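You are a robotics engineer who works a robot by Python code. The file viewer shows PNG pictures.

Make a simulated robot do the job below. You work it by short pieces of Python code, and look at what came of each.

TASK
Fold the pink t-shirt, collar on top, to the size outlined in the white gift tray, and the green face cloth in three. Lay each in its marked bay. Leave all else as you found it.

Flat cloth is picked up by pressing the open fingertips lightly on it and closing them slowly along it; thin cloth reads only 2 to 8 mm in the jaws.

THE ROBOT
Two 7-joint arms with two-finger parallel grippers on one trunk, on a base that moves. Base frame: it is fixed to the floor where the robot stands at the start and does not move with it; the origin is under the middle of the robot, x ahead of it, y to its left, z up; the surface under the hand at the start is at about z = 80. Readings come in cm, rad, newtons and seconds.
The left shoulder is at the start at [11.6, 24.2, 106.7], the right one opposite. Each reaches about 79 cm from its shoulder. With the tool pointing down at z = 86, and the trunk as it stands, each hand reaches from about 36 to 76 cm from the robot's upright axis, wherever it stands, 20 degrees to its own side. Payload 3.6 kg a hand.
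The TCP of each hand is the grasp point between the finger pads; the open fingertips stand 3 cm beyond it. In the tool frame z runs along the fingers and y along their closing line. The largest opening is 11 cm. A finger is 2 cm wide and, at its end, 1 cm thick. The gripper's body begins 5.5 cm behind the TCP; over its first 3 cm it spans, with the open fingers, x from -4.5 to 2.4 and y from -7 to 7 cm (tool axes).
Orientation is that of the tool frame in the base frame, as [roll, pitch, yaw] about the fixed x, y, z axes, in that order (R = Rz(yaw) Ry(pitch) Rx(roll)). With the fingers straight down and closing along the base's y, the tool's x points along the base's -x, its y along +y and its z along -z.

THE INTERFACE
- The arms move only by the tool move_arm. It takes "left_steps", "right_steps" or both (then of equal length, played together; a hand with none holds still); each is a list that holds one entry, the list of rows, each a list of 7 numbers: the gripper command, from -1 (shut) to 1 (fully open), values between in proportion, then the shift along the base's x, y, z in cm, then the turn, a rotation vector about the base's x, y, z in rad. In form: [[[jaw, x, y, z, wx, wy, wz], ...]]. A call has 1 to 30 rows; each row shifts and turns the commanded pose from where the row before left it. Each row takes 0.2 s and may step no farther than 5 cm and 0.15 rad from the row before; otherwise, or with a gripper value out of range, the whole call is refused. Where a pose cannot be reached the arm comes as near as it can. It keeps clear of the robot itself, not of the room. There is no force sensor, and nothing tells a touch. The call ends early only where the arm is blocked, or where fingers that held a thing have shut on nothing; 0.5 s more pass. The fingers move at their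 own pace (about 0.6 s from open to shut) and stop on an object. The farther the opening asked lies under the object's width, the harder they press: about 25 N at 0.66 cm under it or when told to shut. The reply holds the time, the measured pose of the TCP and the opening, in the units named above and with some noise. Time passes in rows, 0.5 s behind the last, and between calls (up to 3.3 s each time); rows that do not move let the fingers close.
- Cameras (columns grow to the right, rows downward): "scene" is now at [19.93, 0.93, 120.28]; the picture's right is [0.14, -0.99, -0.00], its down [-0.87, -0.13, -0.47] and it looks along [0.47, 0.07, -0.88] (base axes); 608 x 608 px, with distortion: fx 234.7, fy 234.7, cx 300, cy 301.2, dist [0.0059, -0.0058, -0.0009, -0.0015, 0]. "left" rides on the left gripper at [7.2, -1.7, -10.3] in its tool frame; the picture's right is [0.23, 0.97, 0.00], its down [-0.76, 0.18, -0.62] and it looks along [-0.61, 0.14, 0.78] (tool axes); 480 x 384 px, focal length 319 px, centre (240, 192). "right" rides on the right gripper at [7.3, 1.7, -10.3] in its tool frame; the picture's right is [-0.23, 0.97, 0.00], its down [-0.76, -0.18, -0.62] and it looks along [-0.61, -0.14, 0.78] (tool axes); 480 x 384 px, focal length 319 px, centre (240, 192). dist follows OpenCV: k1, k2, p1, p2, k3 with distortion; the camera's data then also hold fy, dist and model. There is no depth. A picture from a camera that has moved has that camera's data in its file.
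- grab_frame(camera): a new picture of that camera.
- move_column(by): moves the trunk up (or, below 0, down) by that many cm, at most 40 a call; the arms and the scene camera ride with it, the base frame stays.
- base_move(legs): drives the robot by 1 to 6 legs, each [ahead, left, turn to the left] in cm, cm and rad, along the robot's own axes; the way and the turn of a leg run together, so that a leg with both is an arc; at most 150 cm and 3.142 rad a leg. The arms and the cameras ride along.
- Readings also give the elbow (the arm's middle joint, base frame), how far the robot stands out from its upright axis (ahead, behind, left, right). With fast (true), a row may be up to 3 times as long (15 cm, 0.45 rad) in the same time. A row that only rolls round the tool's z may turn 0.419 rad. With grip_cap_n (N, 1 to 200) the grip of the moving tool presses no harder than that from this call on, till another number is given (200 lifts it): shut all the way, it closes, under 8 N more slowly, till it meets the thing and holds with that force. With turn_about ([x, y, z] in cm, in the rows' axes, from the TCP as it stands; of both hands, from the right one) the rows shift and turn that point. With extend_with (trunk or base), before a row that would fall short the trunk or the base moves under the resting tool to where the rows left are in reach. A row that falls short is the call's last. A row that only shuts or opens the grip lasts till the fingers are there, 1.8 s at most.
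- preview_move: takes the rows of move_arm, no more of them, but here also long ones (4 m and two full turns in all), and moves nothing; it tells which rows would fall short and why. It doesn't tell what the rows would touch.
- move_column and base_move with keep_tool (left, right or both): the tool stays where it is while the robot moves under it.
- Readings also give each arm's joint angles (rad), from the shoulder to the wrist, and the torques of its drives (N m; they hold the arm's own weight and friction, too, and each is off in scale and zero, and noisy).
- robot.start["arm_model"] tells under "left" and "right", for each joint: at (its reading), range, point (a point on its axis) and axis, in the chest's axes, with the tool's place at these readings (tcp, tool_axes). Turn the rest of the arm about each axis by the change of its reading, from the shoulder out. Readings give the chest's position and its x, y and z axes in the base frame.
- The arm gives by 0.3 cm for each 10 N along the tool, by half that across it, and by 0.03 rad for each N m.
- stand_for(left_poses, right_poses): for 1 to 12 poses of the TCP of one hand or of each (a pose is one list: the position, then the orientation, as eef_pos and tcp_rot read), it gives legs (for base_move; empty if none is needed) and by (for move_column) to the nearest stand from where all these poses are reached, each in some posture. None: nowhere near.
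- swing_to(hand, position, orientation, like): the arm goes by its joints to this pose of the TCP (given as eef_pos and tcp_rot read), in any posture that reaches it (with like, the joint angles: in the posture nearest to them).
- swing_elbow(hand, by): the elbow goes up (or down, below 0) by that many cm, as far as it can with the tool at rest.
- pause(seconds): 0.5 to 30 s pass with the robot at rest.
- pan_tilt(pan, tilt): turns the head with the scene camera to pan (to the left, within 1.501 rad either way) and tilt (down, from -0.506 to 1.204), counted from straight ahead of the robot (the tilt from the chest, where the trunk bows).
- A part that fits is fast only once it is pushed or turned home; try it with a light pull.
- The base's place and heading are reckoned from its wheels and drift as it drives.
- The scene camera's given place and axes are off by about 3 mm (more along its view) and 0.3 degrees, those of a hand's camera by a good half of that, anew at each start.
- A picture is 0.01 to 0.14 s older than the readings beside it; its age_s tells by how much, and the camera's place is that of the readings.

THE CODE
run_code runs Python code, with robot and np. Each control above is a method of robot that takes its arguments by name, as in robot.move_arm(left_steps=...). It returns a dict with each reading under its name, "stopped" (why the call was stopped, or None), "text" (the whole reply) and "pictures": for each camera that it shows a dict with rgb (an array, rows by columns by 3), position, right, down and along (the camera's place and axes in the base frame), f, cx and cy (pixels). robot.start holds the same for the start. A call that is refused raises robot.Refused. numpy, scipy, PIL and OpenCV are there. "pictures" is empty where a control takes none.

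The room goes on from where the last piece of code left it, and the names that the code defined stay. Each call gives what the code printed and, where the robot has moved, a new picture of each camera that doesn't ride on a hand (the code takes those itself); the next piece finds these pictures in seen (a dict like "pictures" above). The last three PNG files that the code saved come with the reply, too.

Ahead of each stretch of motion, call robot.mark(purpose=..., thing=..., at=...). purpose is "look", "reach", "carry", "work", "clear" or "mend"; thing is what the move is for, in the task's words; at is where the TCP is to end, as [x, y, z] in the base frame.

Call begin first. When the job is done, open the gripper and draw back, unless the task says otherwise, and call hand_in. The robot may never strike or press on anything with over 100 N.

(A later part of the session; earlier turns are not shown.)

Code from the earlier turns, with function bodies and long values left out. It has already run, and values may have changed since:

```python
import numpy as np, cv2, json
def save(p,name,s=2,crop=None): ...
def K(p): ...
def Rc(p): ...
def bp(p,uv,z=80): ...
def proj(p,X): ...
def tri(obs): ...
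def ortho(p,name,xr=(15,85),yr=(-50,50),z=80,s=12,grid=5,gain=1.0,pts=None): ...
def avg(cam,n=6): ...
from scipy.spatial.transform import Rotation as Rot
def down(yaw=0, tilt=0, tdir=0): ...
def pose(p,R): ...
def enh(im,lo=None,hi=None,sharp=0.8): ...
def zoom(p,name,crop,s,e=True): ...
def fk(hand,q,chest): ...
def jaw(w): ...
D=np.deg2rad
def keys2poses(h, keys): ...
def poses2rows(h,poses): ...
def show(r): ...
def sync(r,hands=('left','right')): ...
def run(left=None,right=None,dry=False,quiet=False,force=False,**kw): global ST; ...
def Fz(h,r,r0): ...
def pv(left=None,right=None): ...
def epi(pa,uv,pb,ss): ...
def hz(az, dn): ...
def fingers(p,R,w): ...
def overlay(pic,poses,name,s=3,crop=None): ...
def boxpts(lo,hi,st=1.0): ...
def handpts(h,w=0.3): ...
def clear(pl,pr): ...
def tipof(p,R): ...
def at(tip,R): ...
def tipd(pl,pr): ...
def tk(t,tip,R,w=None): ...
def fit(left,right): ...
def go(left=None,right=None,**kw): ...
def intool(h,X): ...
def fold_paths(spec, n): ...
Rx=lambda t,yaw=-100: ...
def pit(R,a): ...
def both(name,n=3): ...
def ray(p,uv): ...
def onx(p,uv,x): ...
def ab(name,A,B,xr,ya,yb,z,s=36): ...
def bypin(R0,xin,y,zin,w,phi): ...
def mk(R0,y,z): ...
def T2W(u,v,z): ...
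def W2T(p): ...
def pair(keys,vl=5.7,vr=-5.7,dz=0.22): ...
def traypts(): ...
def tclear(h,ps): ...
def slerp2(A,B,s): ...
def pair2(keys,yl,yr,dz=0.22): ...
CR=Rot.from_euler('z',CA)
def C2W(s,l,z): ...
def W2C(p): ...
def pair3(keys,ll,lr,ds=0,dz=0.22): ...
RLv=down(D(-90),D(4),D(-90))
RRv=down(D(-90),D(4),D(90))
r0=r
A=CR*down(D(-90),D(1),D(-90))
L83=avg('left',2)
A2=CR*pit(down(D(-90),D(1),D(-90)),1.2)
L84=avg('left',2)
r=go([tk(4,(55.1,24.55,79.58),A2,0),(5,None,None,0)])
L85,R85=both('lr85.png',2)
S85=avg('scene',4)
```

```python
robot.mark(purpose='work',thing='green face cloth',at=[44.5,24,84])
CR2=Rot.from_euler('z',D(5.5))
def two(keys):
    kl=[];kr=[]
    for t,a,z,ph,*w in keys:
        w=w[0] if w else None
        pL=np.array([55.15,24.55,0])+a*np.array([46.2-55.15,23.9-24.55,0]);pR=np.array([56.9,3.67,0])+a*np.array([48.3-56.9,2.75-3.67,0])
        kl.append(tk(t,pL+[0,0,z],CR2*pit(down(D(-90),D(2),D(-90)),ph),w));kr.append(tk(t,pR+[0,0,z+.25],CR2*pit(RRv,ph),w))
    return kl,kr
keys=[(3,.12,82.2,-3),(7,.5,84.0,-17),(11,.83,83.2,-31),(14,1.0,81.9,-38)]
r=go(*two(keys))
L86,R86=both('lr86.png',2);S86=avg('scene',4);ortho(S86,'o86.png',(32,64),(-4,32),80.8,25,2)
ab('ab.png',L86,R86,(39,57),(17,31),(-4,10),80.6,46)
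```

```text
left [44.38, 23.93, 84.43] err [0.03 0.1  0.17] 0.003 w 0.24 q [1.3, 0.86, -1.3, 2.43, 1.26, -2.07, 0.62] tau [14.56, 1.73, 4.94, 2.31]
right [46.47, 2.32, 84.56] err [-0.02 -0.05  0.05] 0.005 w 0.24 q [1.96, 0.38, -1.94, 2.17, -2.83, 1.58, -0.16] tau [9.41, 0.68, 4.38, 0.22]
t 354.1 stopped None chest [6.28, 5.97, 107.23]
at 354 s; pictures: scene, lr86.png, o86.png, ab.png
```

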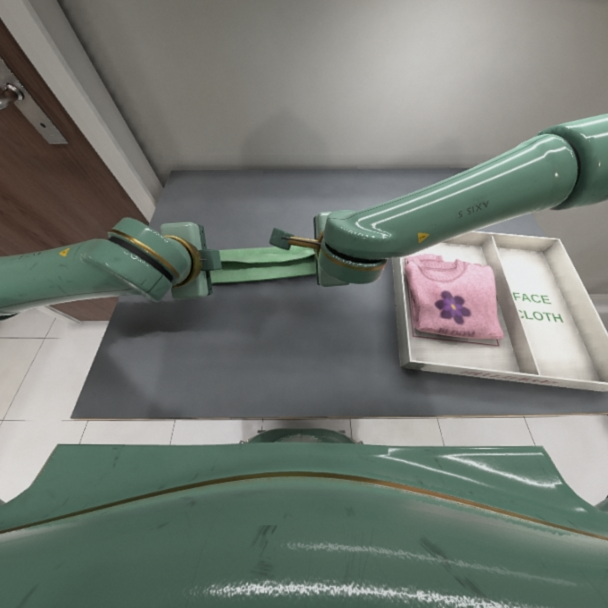

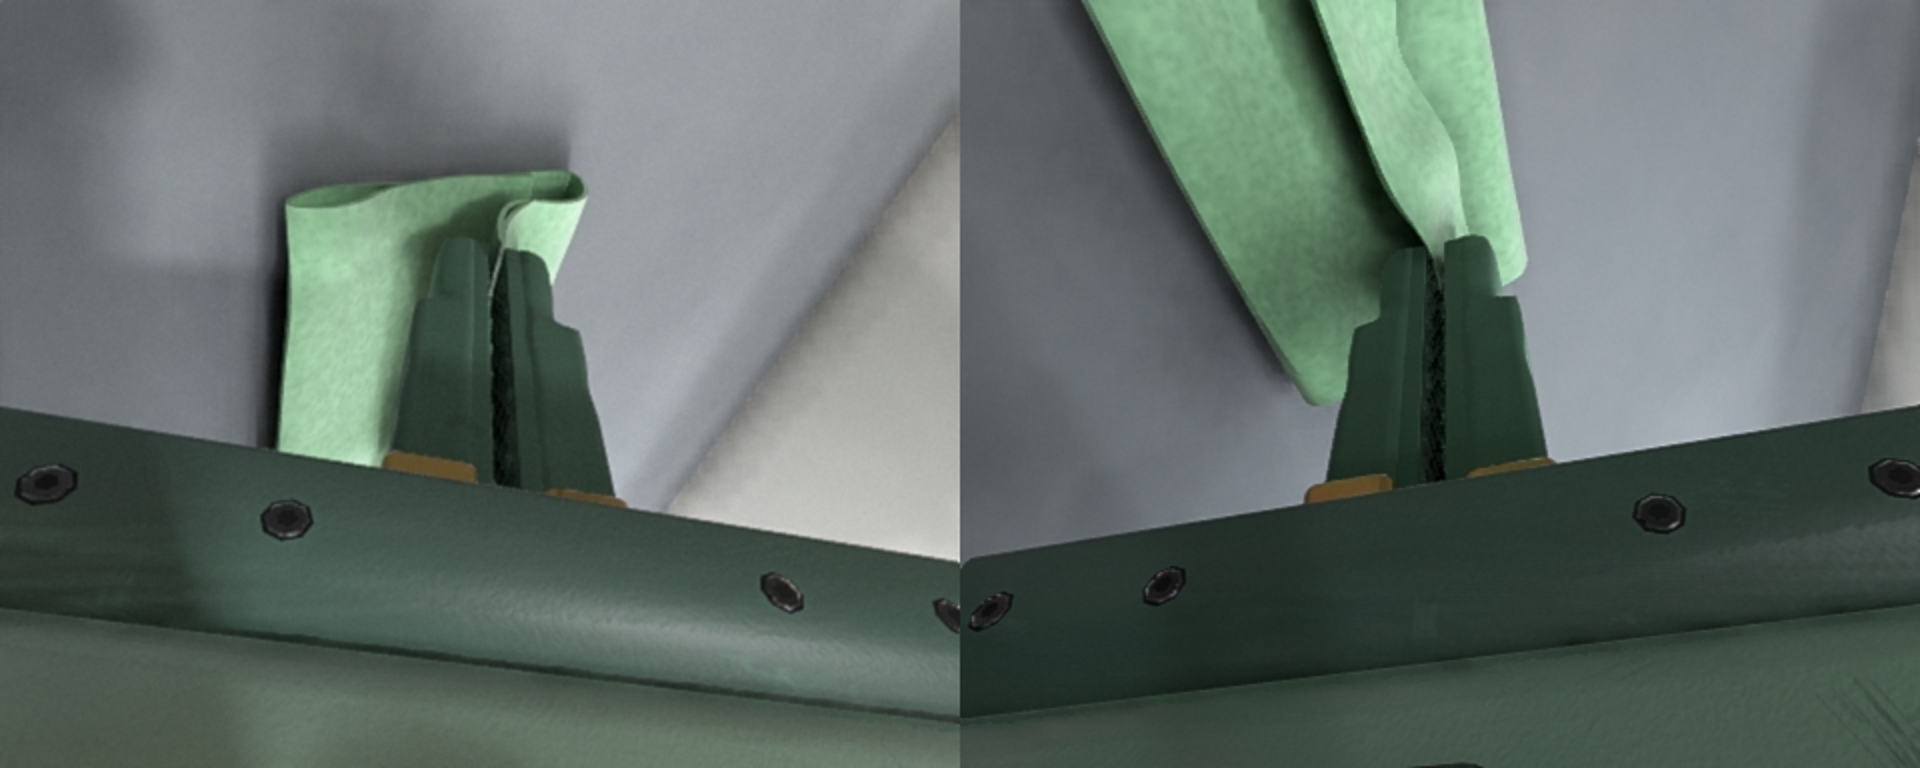

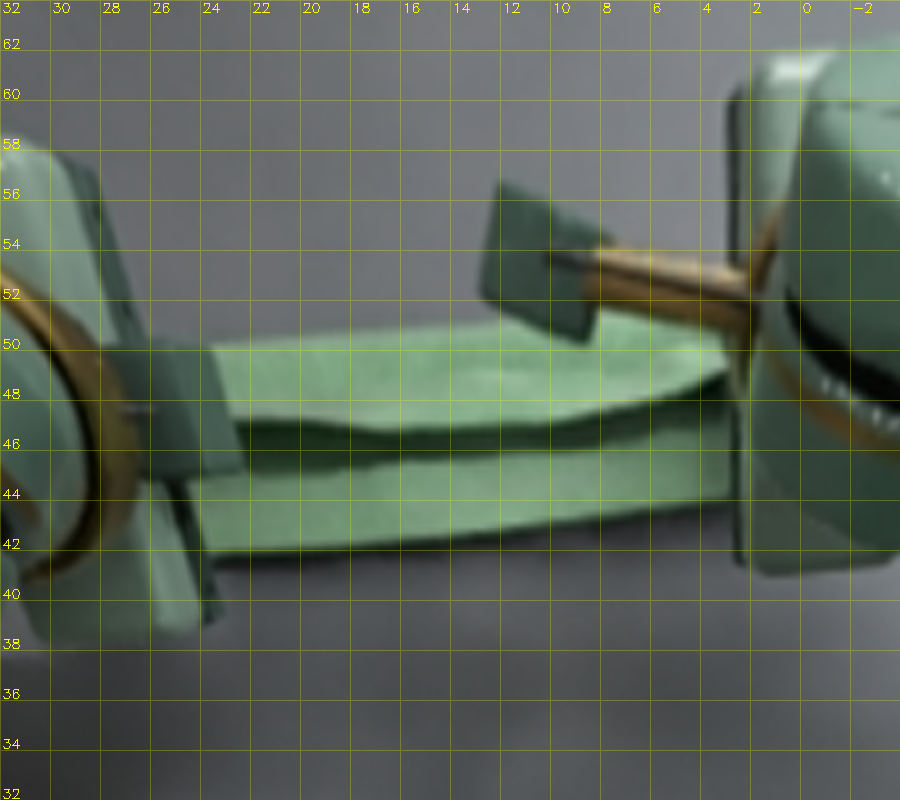

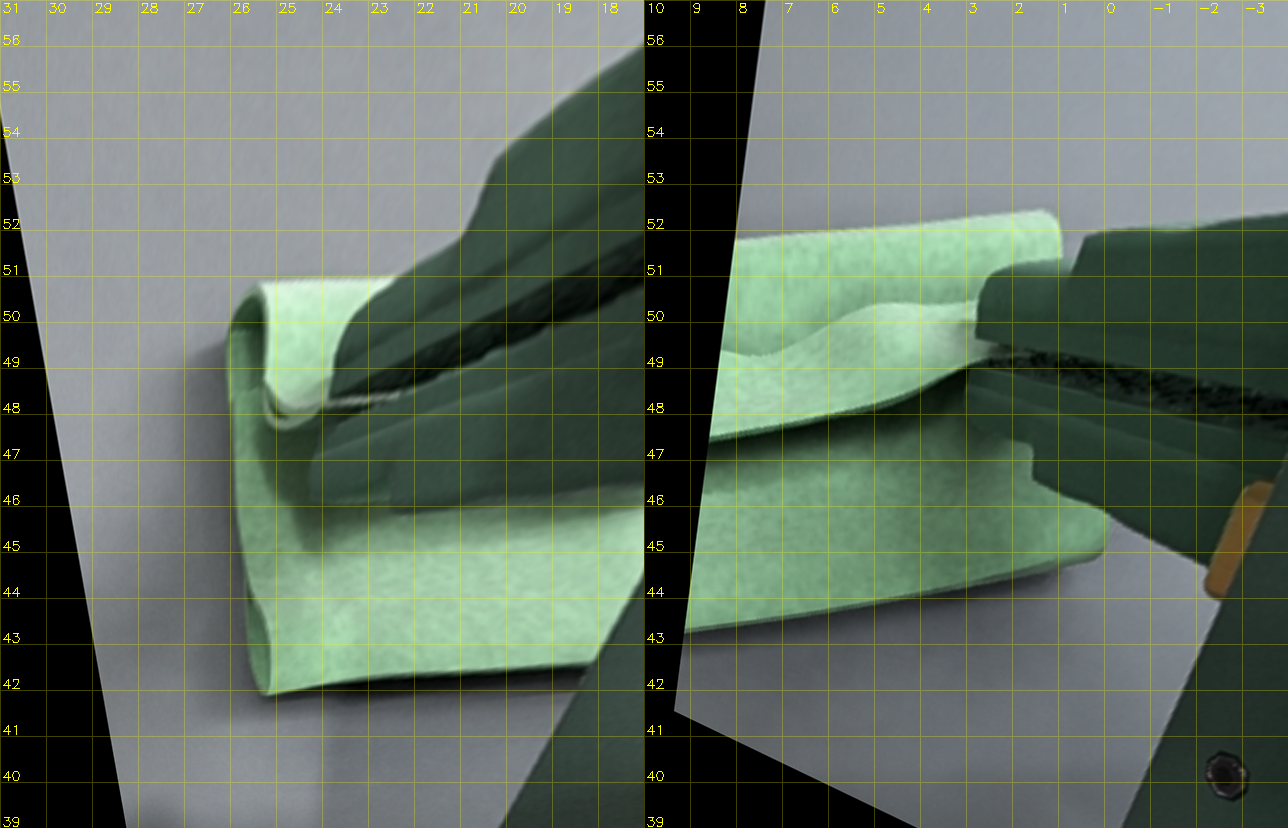

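```python
keys=[(1,1.02,81.85,-37,0.3),(5,0.93,82.35,-25,3.2)]
r=go(*two(keys))
L87,R87=both('lr87.png',2);S87=avg('scene',4);zoom(S87,'z87.png',(195,225,345,300),8)
```

```text
left [45.6, 23.98, 85.23] err [0.04 0.05 0.16] 0.001 w 3.16 q [1.41, 0.83, -1.24, 2.29, 1.6, -2.05, 0.53] tau [16.16, 1.6, 5.69, 1.73]
right [47.63, 2.45, 85.3] err [-0.03 -0.03 -0.01] 0.005 w 3.16 q [1.95, 0.4, -1.83, 2.02, -2.46, 1.5, -0.38] tau [9.94, -0.49, 4.94, -0.45]
t 355.8 stopped None chest [6.27, 5.96, 107.23]
at 356 s; pictures: scene, lr87.png, z87.png
```

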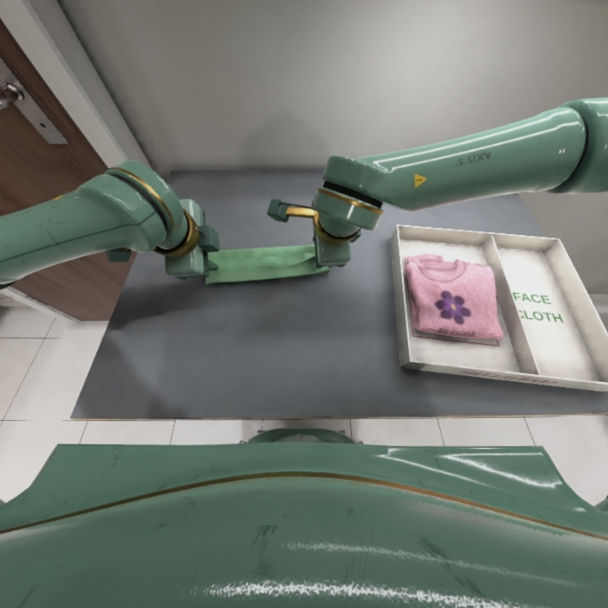

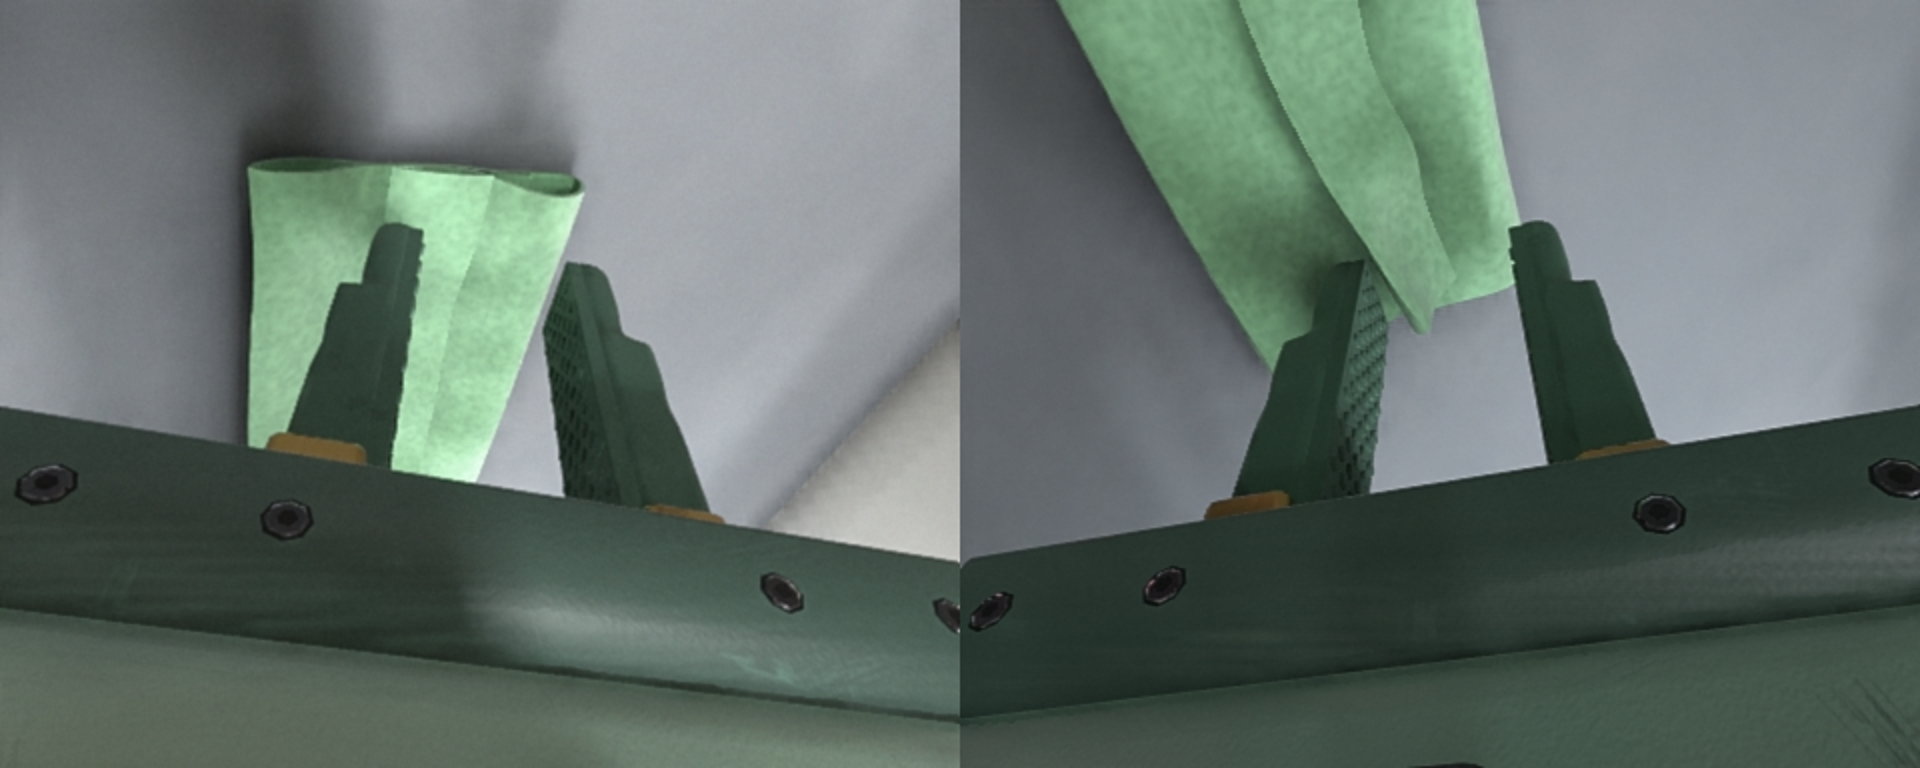

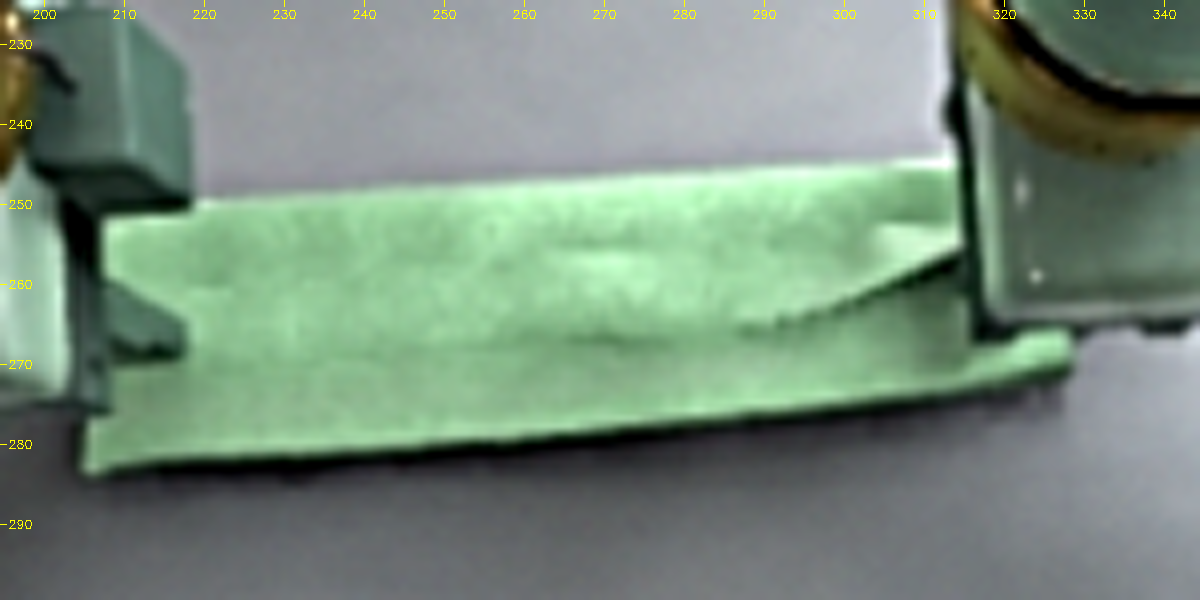

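```python
L88=avg('left',6);R88=avg('right',6)
zoom(R88,'zr88.png',(110,0,310,200),5);zoom(L88,'zl88.png',(110,60,310,160),7)
ab('ab.png',L88,R88,(39,57),(13,31),(-3,12),80.6,40)
```

```text
at 356 s; pictures: zr88.png, zl88.png, ab.png
```

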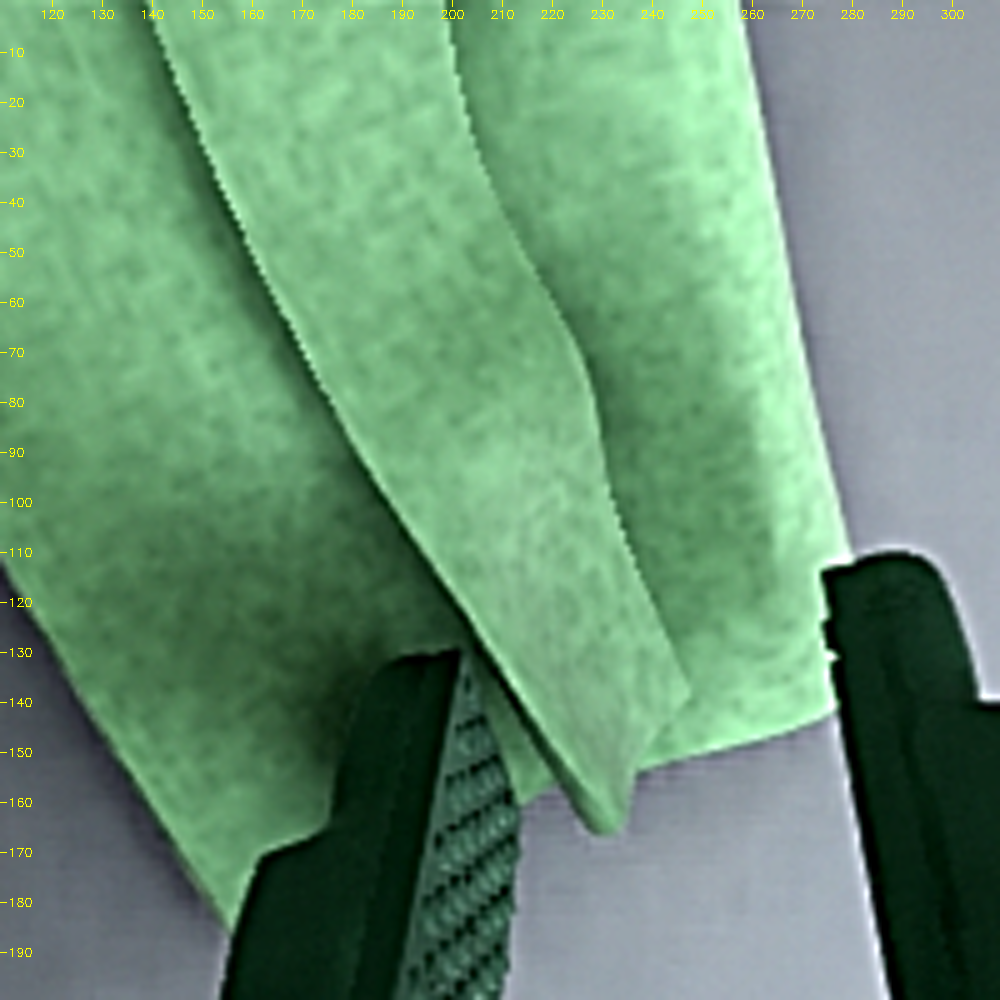

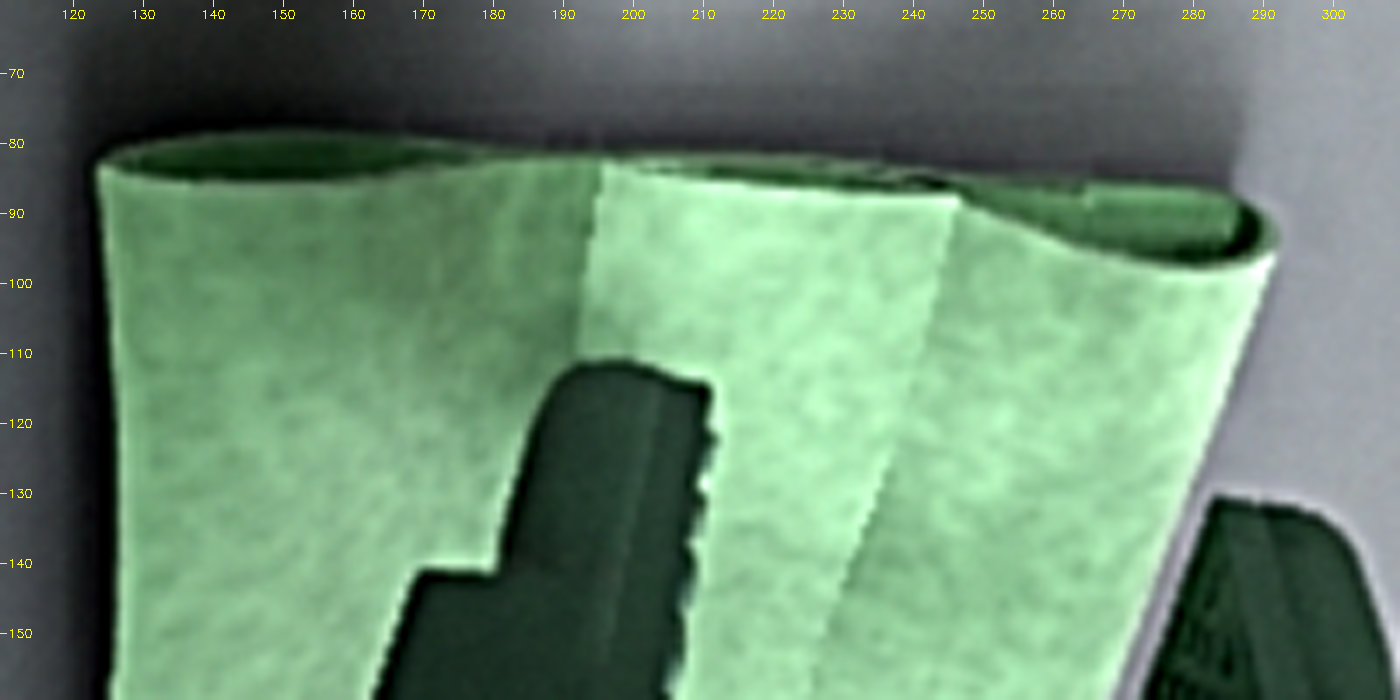

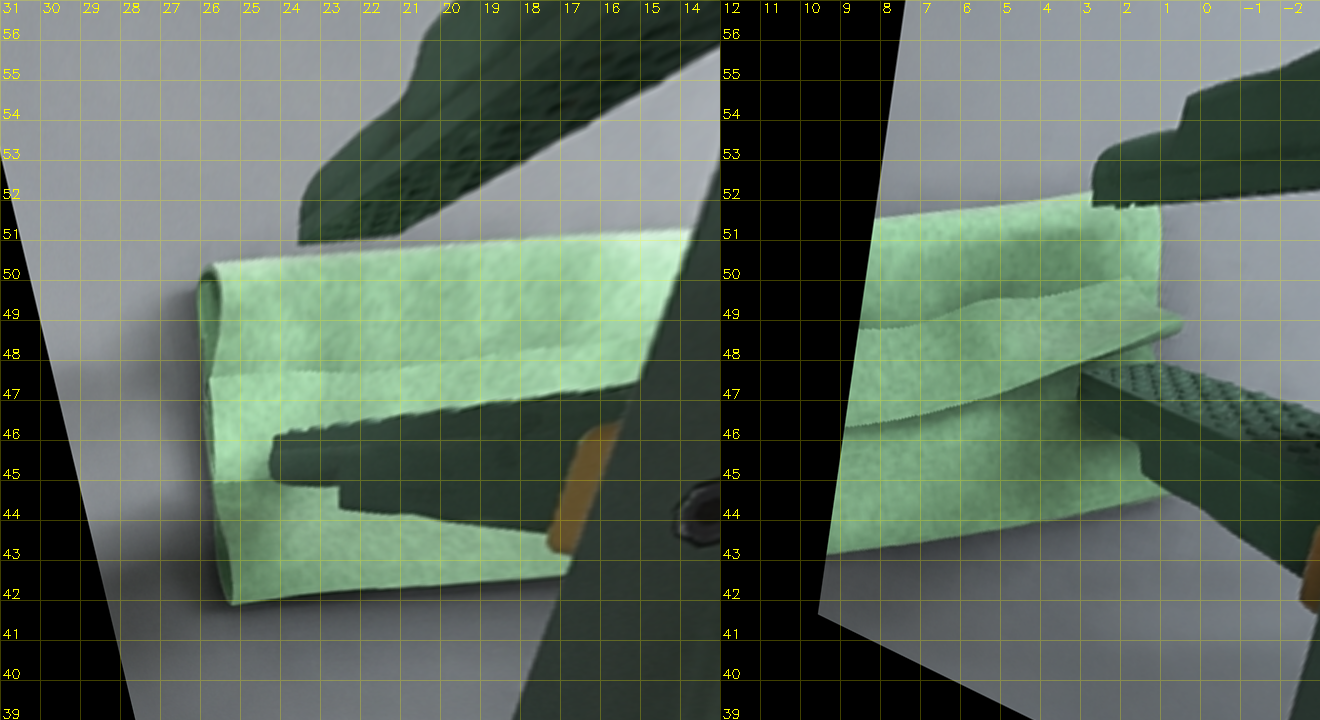

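```python
robot.mark(purpose='reach',thing='green face cloth',at=[50,22.5,83.2])
CR3=Rot.from_euler('z',D(4))
RLc=down(D(-90),D(4),D(-90));RRc=down(D(-90),D(8),D(90))
kl=[tk(3,(47.6,23.7,84.2),CR3*pit(RLc,-15)),tk(8,(49.7,22.3,83.0),CR3*pit(RLc,6),3.1)]
kr=[tk(3,(49.0,3.2,85.0),CR3*pit(RRc,-15)),tk(8,(50.8,6.3,83.4),CR3*pit(RRc,6),3.1)]
pl,pr=fit(kl,kr);print(clear(pl,pr))
r=run(pl,pr);r0=r
L89,R89=both('lr89.png',3);ab('ab.png',L89,R89,(40,56),(14,29),(-2,13),80.6,44)
S89=avg('scene',4);zoom(S89,'z89.png',(195,225,345,300),8)
```

```text
[7.7 7.9 8.2 7.6 6.5 5.2 4.1 3.7]
left [50.05, 22.58, 86.1] err [0.05 0.05 0.12] 0.003 w 3.16 q [1.59, 0.64, -1.27, 1.7, 2.24, -2.13, 0.26] tau [20.6, 1.37, 6.49, 1.87]
right [51.1, 5.88, 86.35] err [-0.04 -0.03 -0.  ] 0.004 w 3.16 q [1.9, 0.2, -1.71, 1.38, -1.83, 1.66, -0.99] tau [12.16, 0.67, 4.86, -0.32]
t 357.9 stopped None chest [6.28, 5.95, 107.23]
at 358 s; pictures: scene, lr89.png, ab.png, z89.png
```

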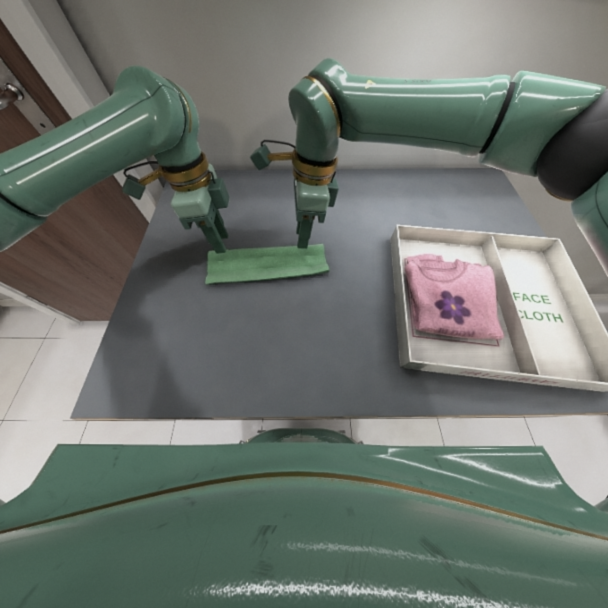

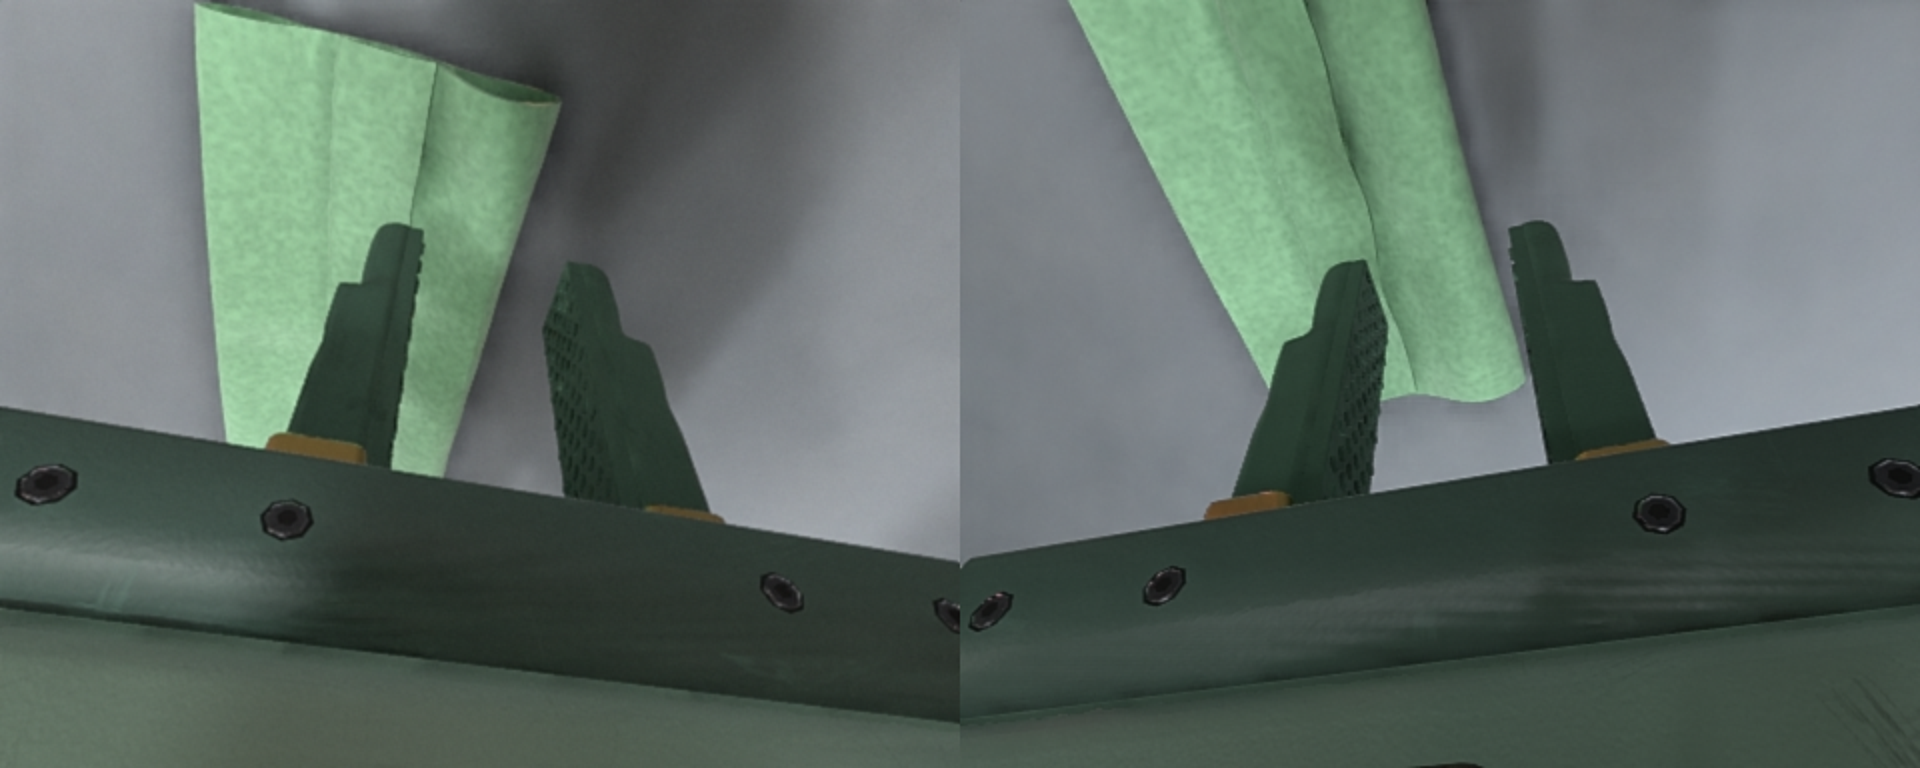

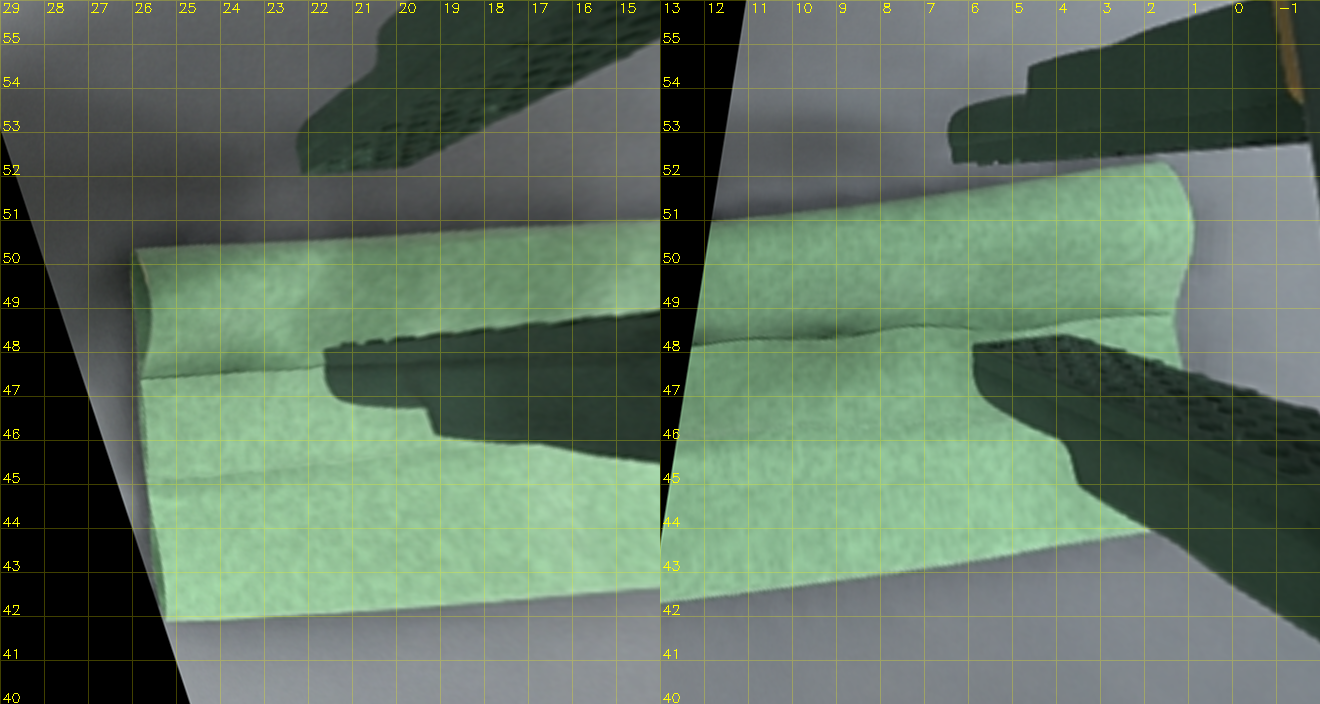

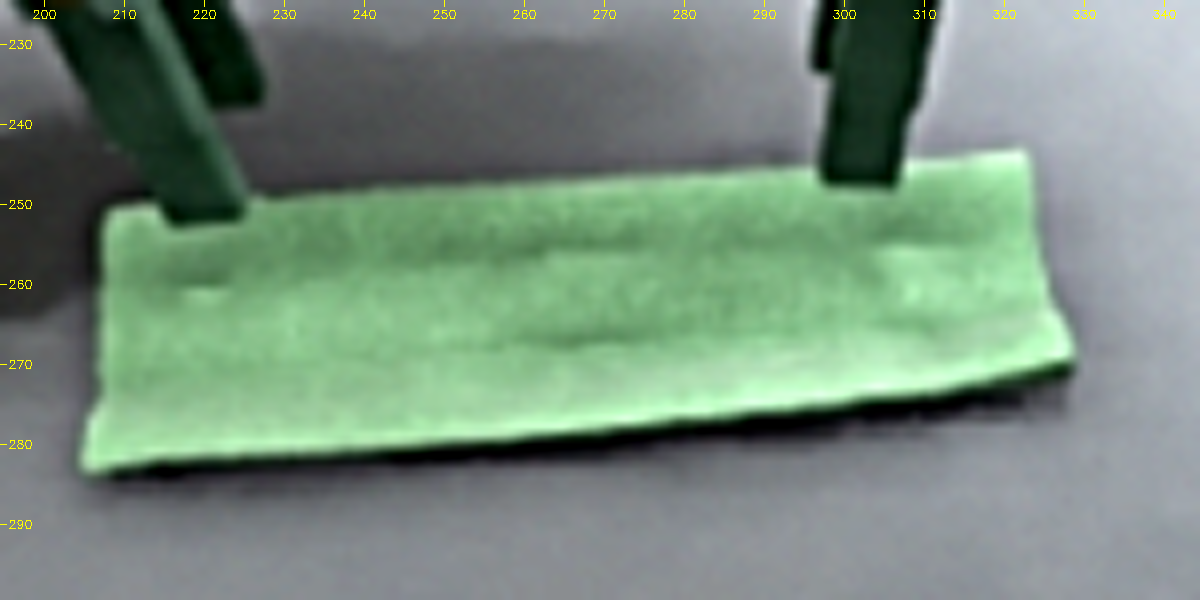

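```python
e3=CR3.apply([1,0,0])
def pin(R0,inner,w,phi,wcmd=None):
    R=CR3*pit(R0,phi);c=e3*np.cos(D(phi))+[0,0,-np.sin(D(phi))];t=np.array(inner)+c*w/2
    return t,R,(w if wcmd is None else wcmd)
IL=np.array([48.15,22.2,80.05]);IR=np.array([49.15,6.2,80.35])
r=go([tk(2,*pin(RLc,IL+[0,0,1.2],3.1,6)),tk(4,*pin(RLc,IL,3.1,6))],[tk(2,*pin(RRc,IR+[0,0,1.2],3.1,6)),tk(4,*pin(RRc,IR,3.1,6))])
print(Fz('left',r,r0),Fz('right',r,r0))
L90,R90=both('lr90.png',1)
```

```text
left [50.03, 22.63, 83.08] err [0.04 0.09 0.22] 0.006 w 3.12 q [1.51, 0.64, -1.26, 1.69, 2.15, -2.08, 0.21] tau [18.69, 0.66, 6.07, 1.39]
right [51.0, 5.83, 83.42] err [-0.03 -0.08  0.28] 0.002 w 3.12 q [1.85, 0.2, -1.73, 1.37, -1.85, 1.6, -0.97] tau [10.21, -0.6, 3.33, -0.59]
t 358.9 stopped None chest [6.21, 5.95, 107.26]
3.443860682201419 4.637066949092265
at 359 s; pictures: scene, lr90.png
```

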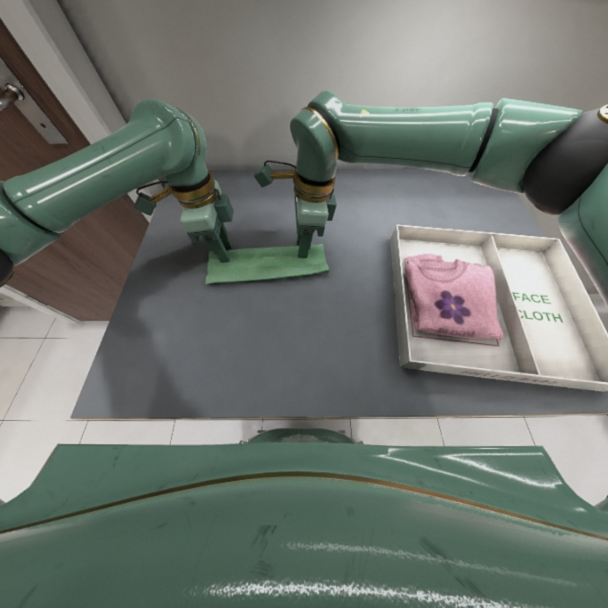

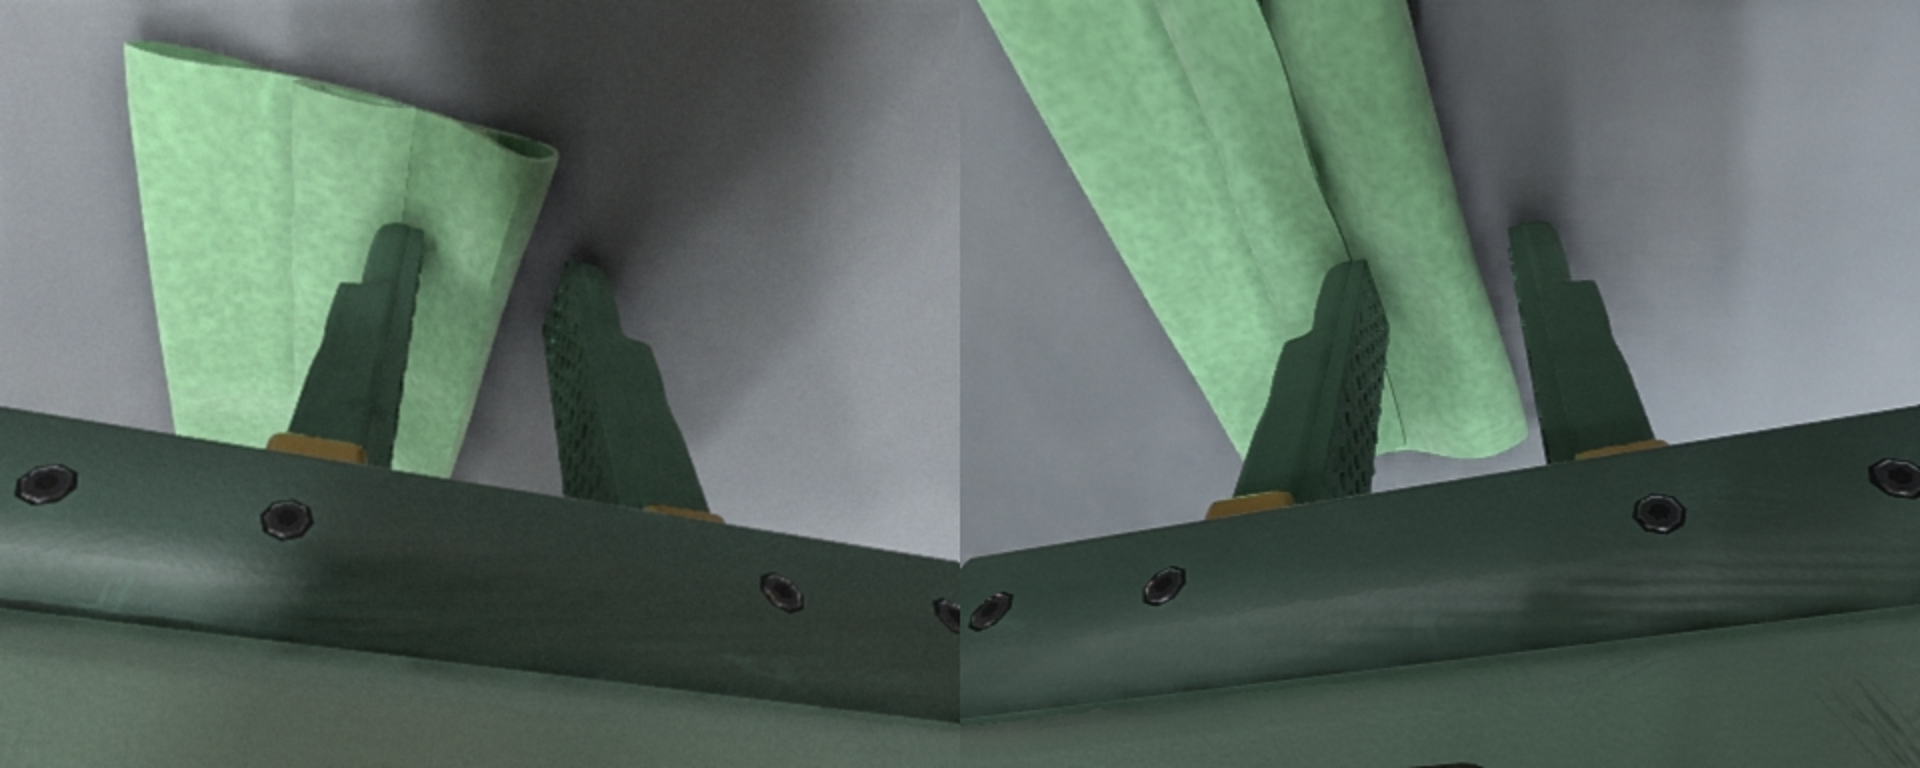

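```python
def seqpin(R0,I,seq):
    out=[]
    for w,ph,dx,dz,*wc in seq:
        t,R,ww=pin(R0,I+e3*dx+[0,0,dz],w,ph,wc[0] if wc else None);out.append((at(t,R),R,ww))
    return out
sq=[(3.1,6.3,0,-.1),(2.7,7,.05,-.1),(2.3,8,.1,-.1),(1.9,9,.15,-.1),(1.5,10,.2,-.1)]
r=run(seqpin(RLc,IL,sq),seqpin(RRc,IR,sq))
print(Fz('left',r,r0),Fz('right',r,r0))
L91,R91=both('lr91.png',1)
```

```text
left [49.92, 22.63, 83.11] err [0.33 0.12 0.34] 0.015 w 1.44 q [1.53, 0.63, -1.28, 1.64, 2.22, -2.11, 0.21] tau [14.4, 1.55, 3.75, 2.02]
right [51.07, 5.8, 83.4] err [ 0.44 -0.08  0.35] 0.018 w 1.64 q [1.84, 0.19, -1.73, 1.32, -1.82, 1.64, -1.03] tau [7.46, -2.33, 2.16, 2.21]
t 360.3 stopped None chest [6.32, 5.97, 107.24]
12.46364813074322 9.830707212859327
at 360 s; pictures: scene, lr91.png
```

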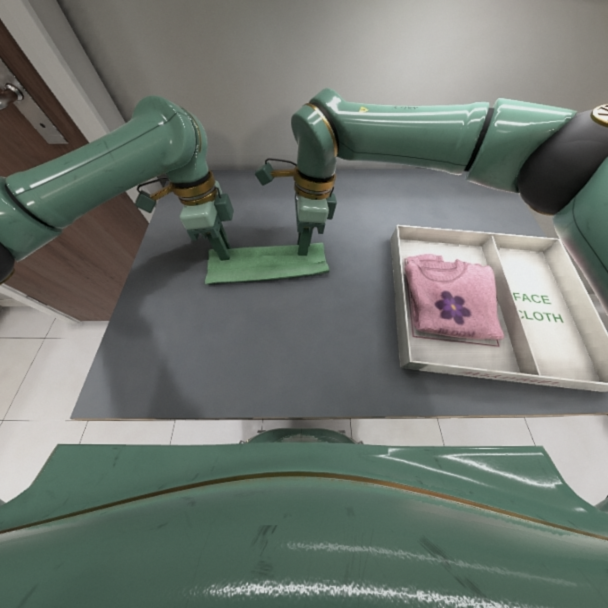

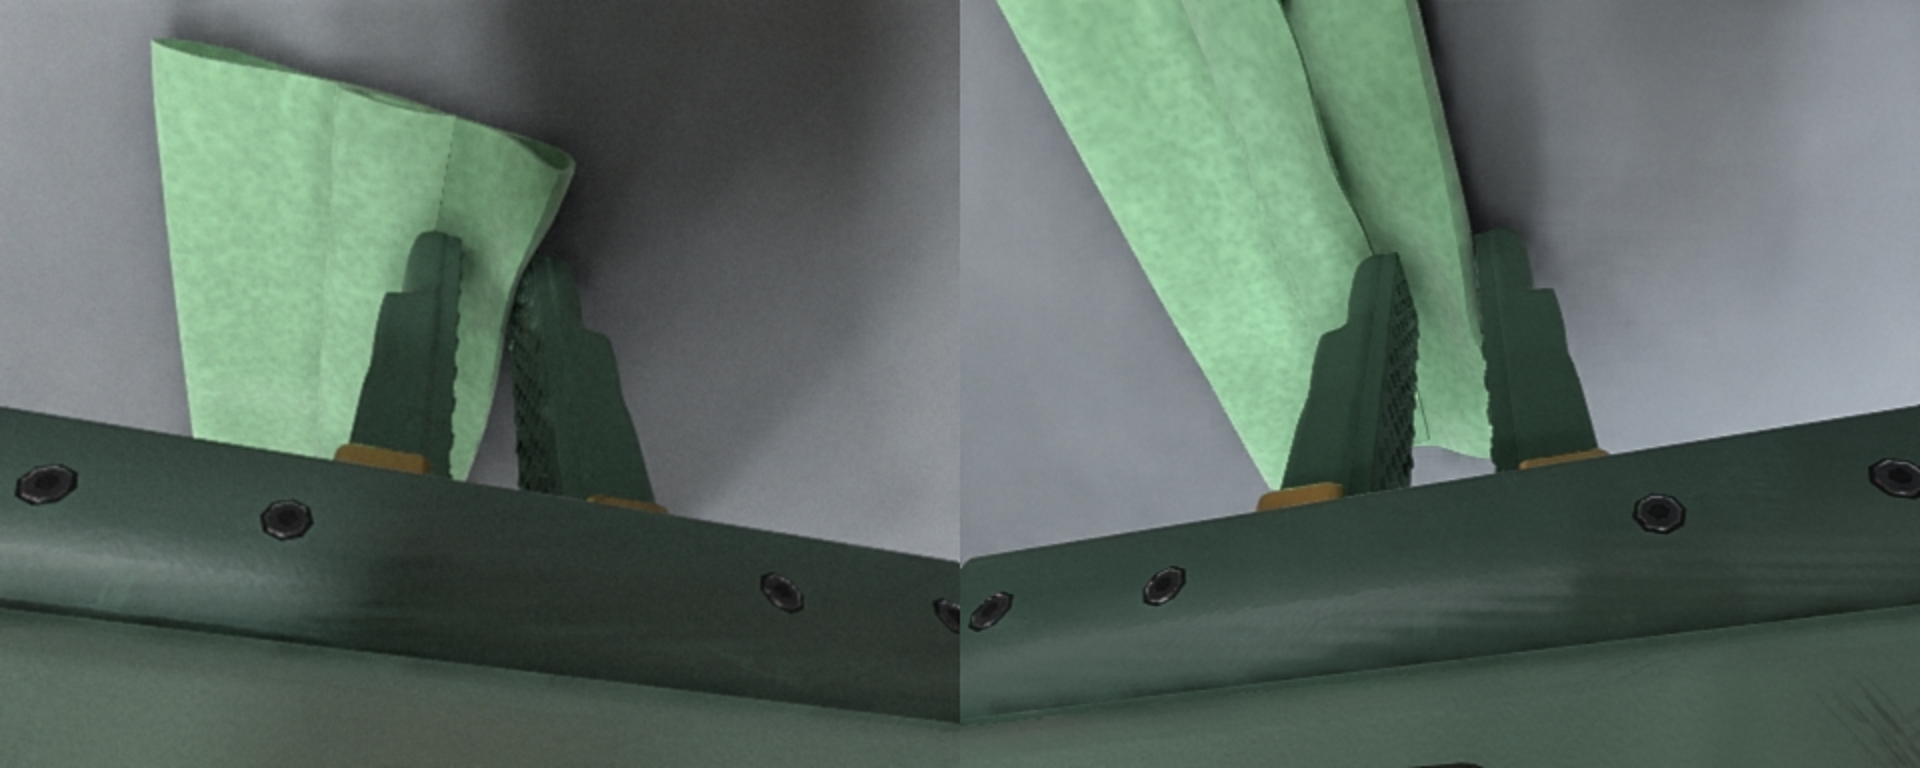

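```python
sq=[(1.1,10.5,.22,-.08),(0.7,11,.25,-.06),(0.4,11.5,.28,-.03,0),(0.4,11.5,.28,0,0)]
r=run(seqpin(RLc,IL,sq),seqpin(RRc,IR,sq))
L92,R92=both('lr92.png',2);S92=avg('scene',3);zoom(S92,'z92.png',(195,225,345,300),8)
```

```text
left [49.34, 22.55, 83.04] err [0.13 0.07 0.1 ] 0.006 w 0.24 q [1.54, 0.62, -1.3, 1.63, 2.26, -2.12, 0.22] tau [19.74, 0.46, 5.33, 1.76]
right [50.38, 5.81, 83.32] err [ 0.14 -0.05  0.1 ] 0.007 w 0.28 q [1.84, 0.18, -1.73, 1.32, -1.79, 1.66, -1.04] tau [9.8, -1.86, 3.47, 0.36]
t 361.2 stopped None chest [6.27, 5.98, 107.22]
at 361 s; pictures: scene, lr92.png, z92.png
```

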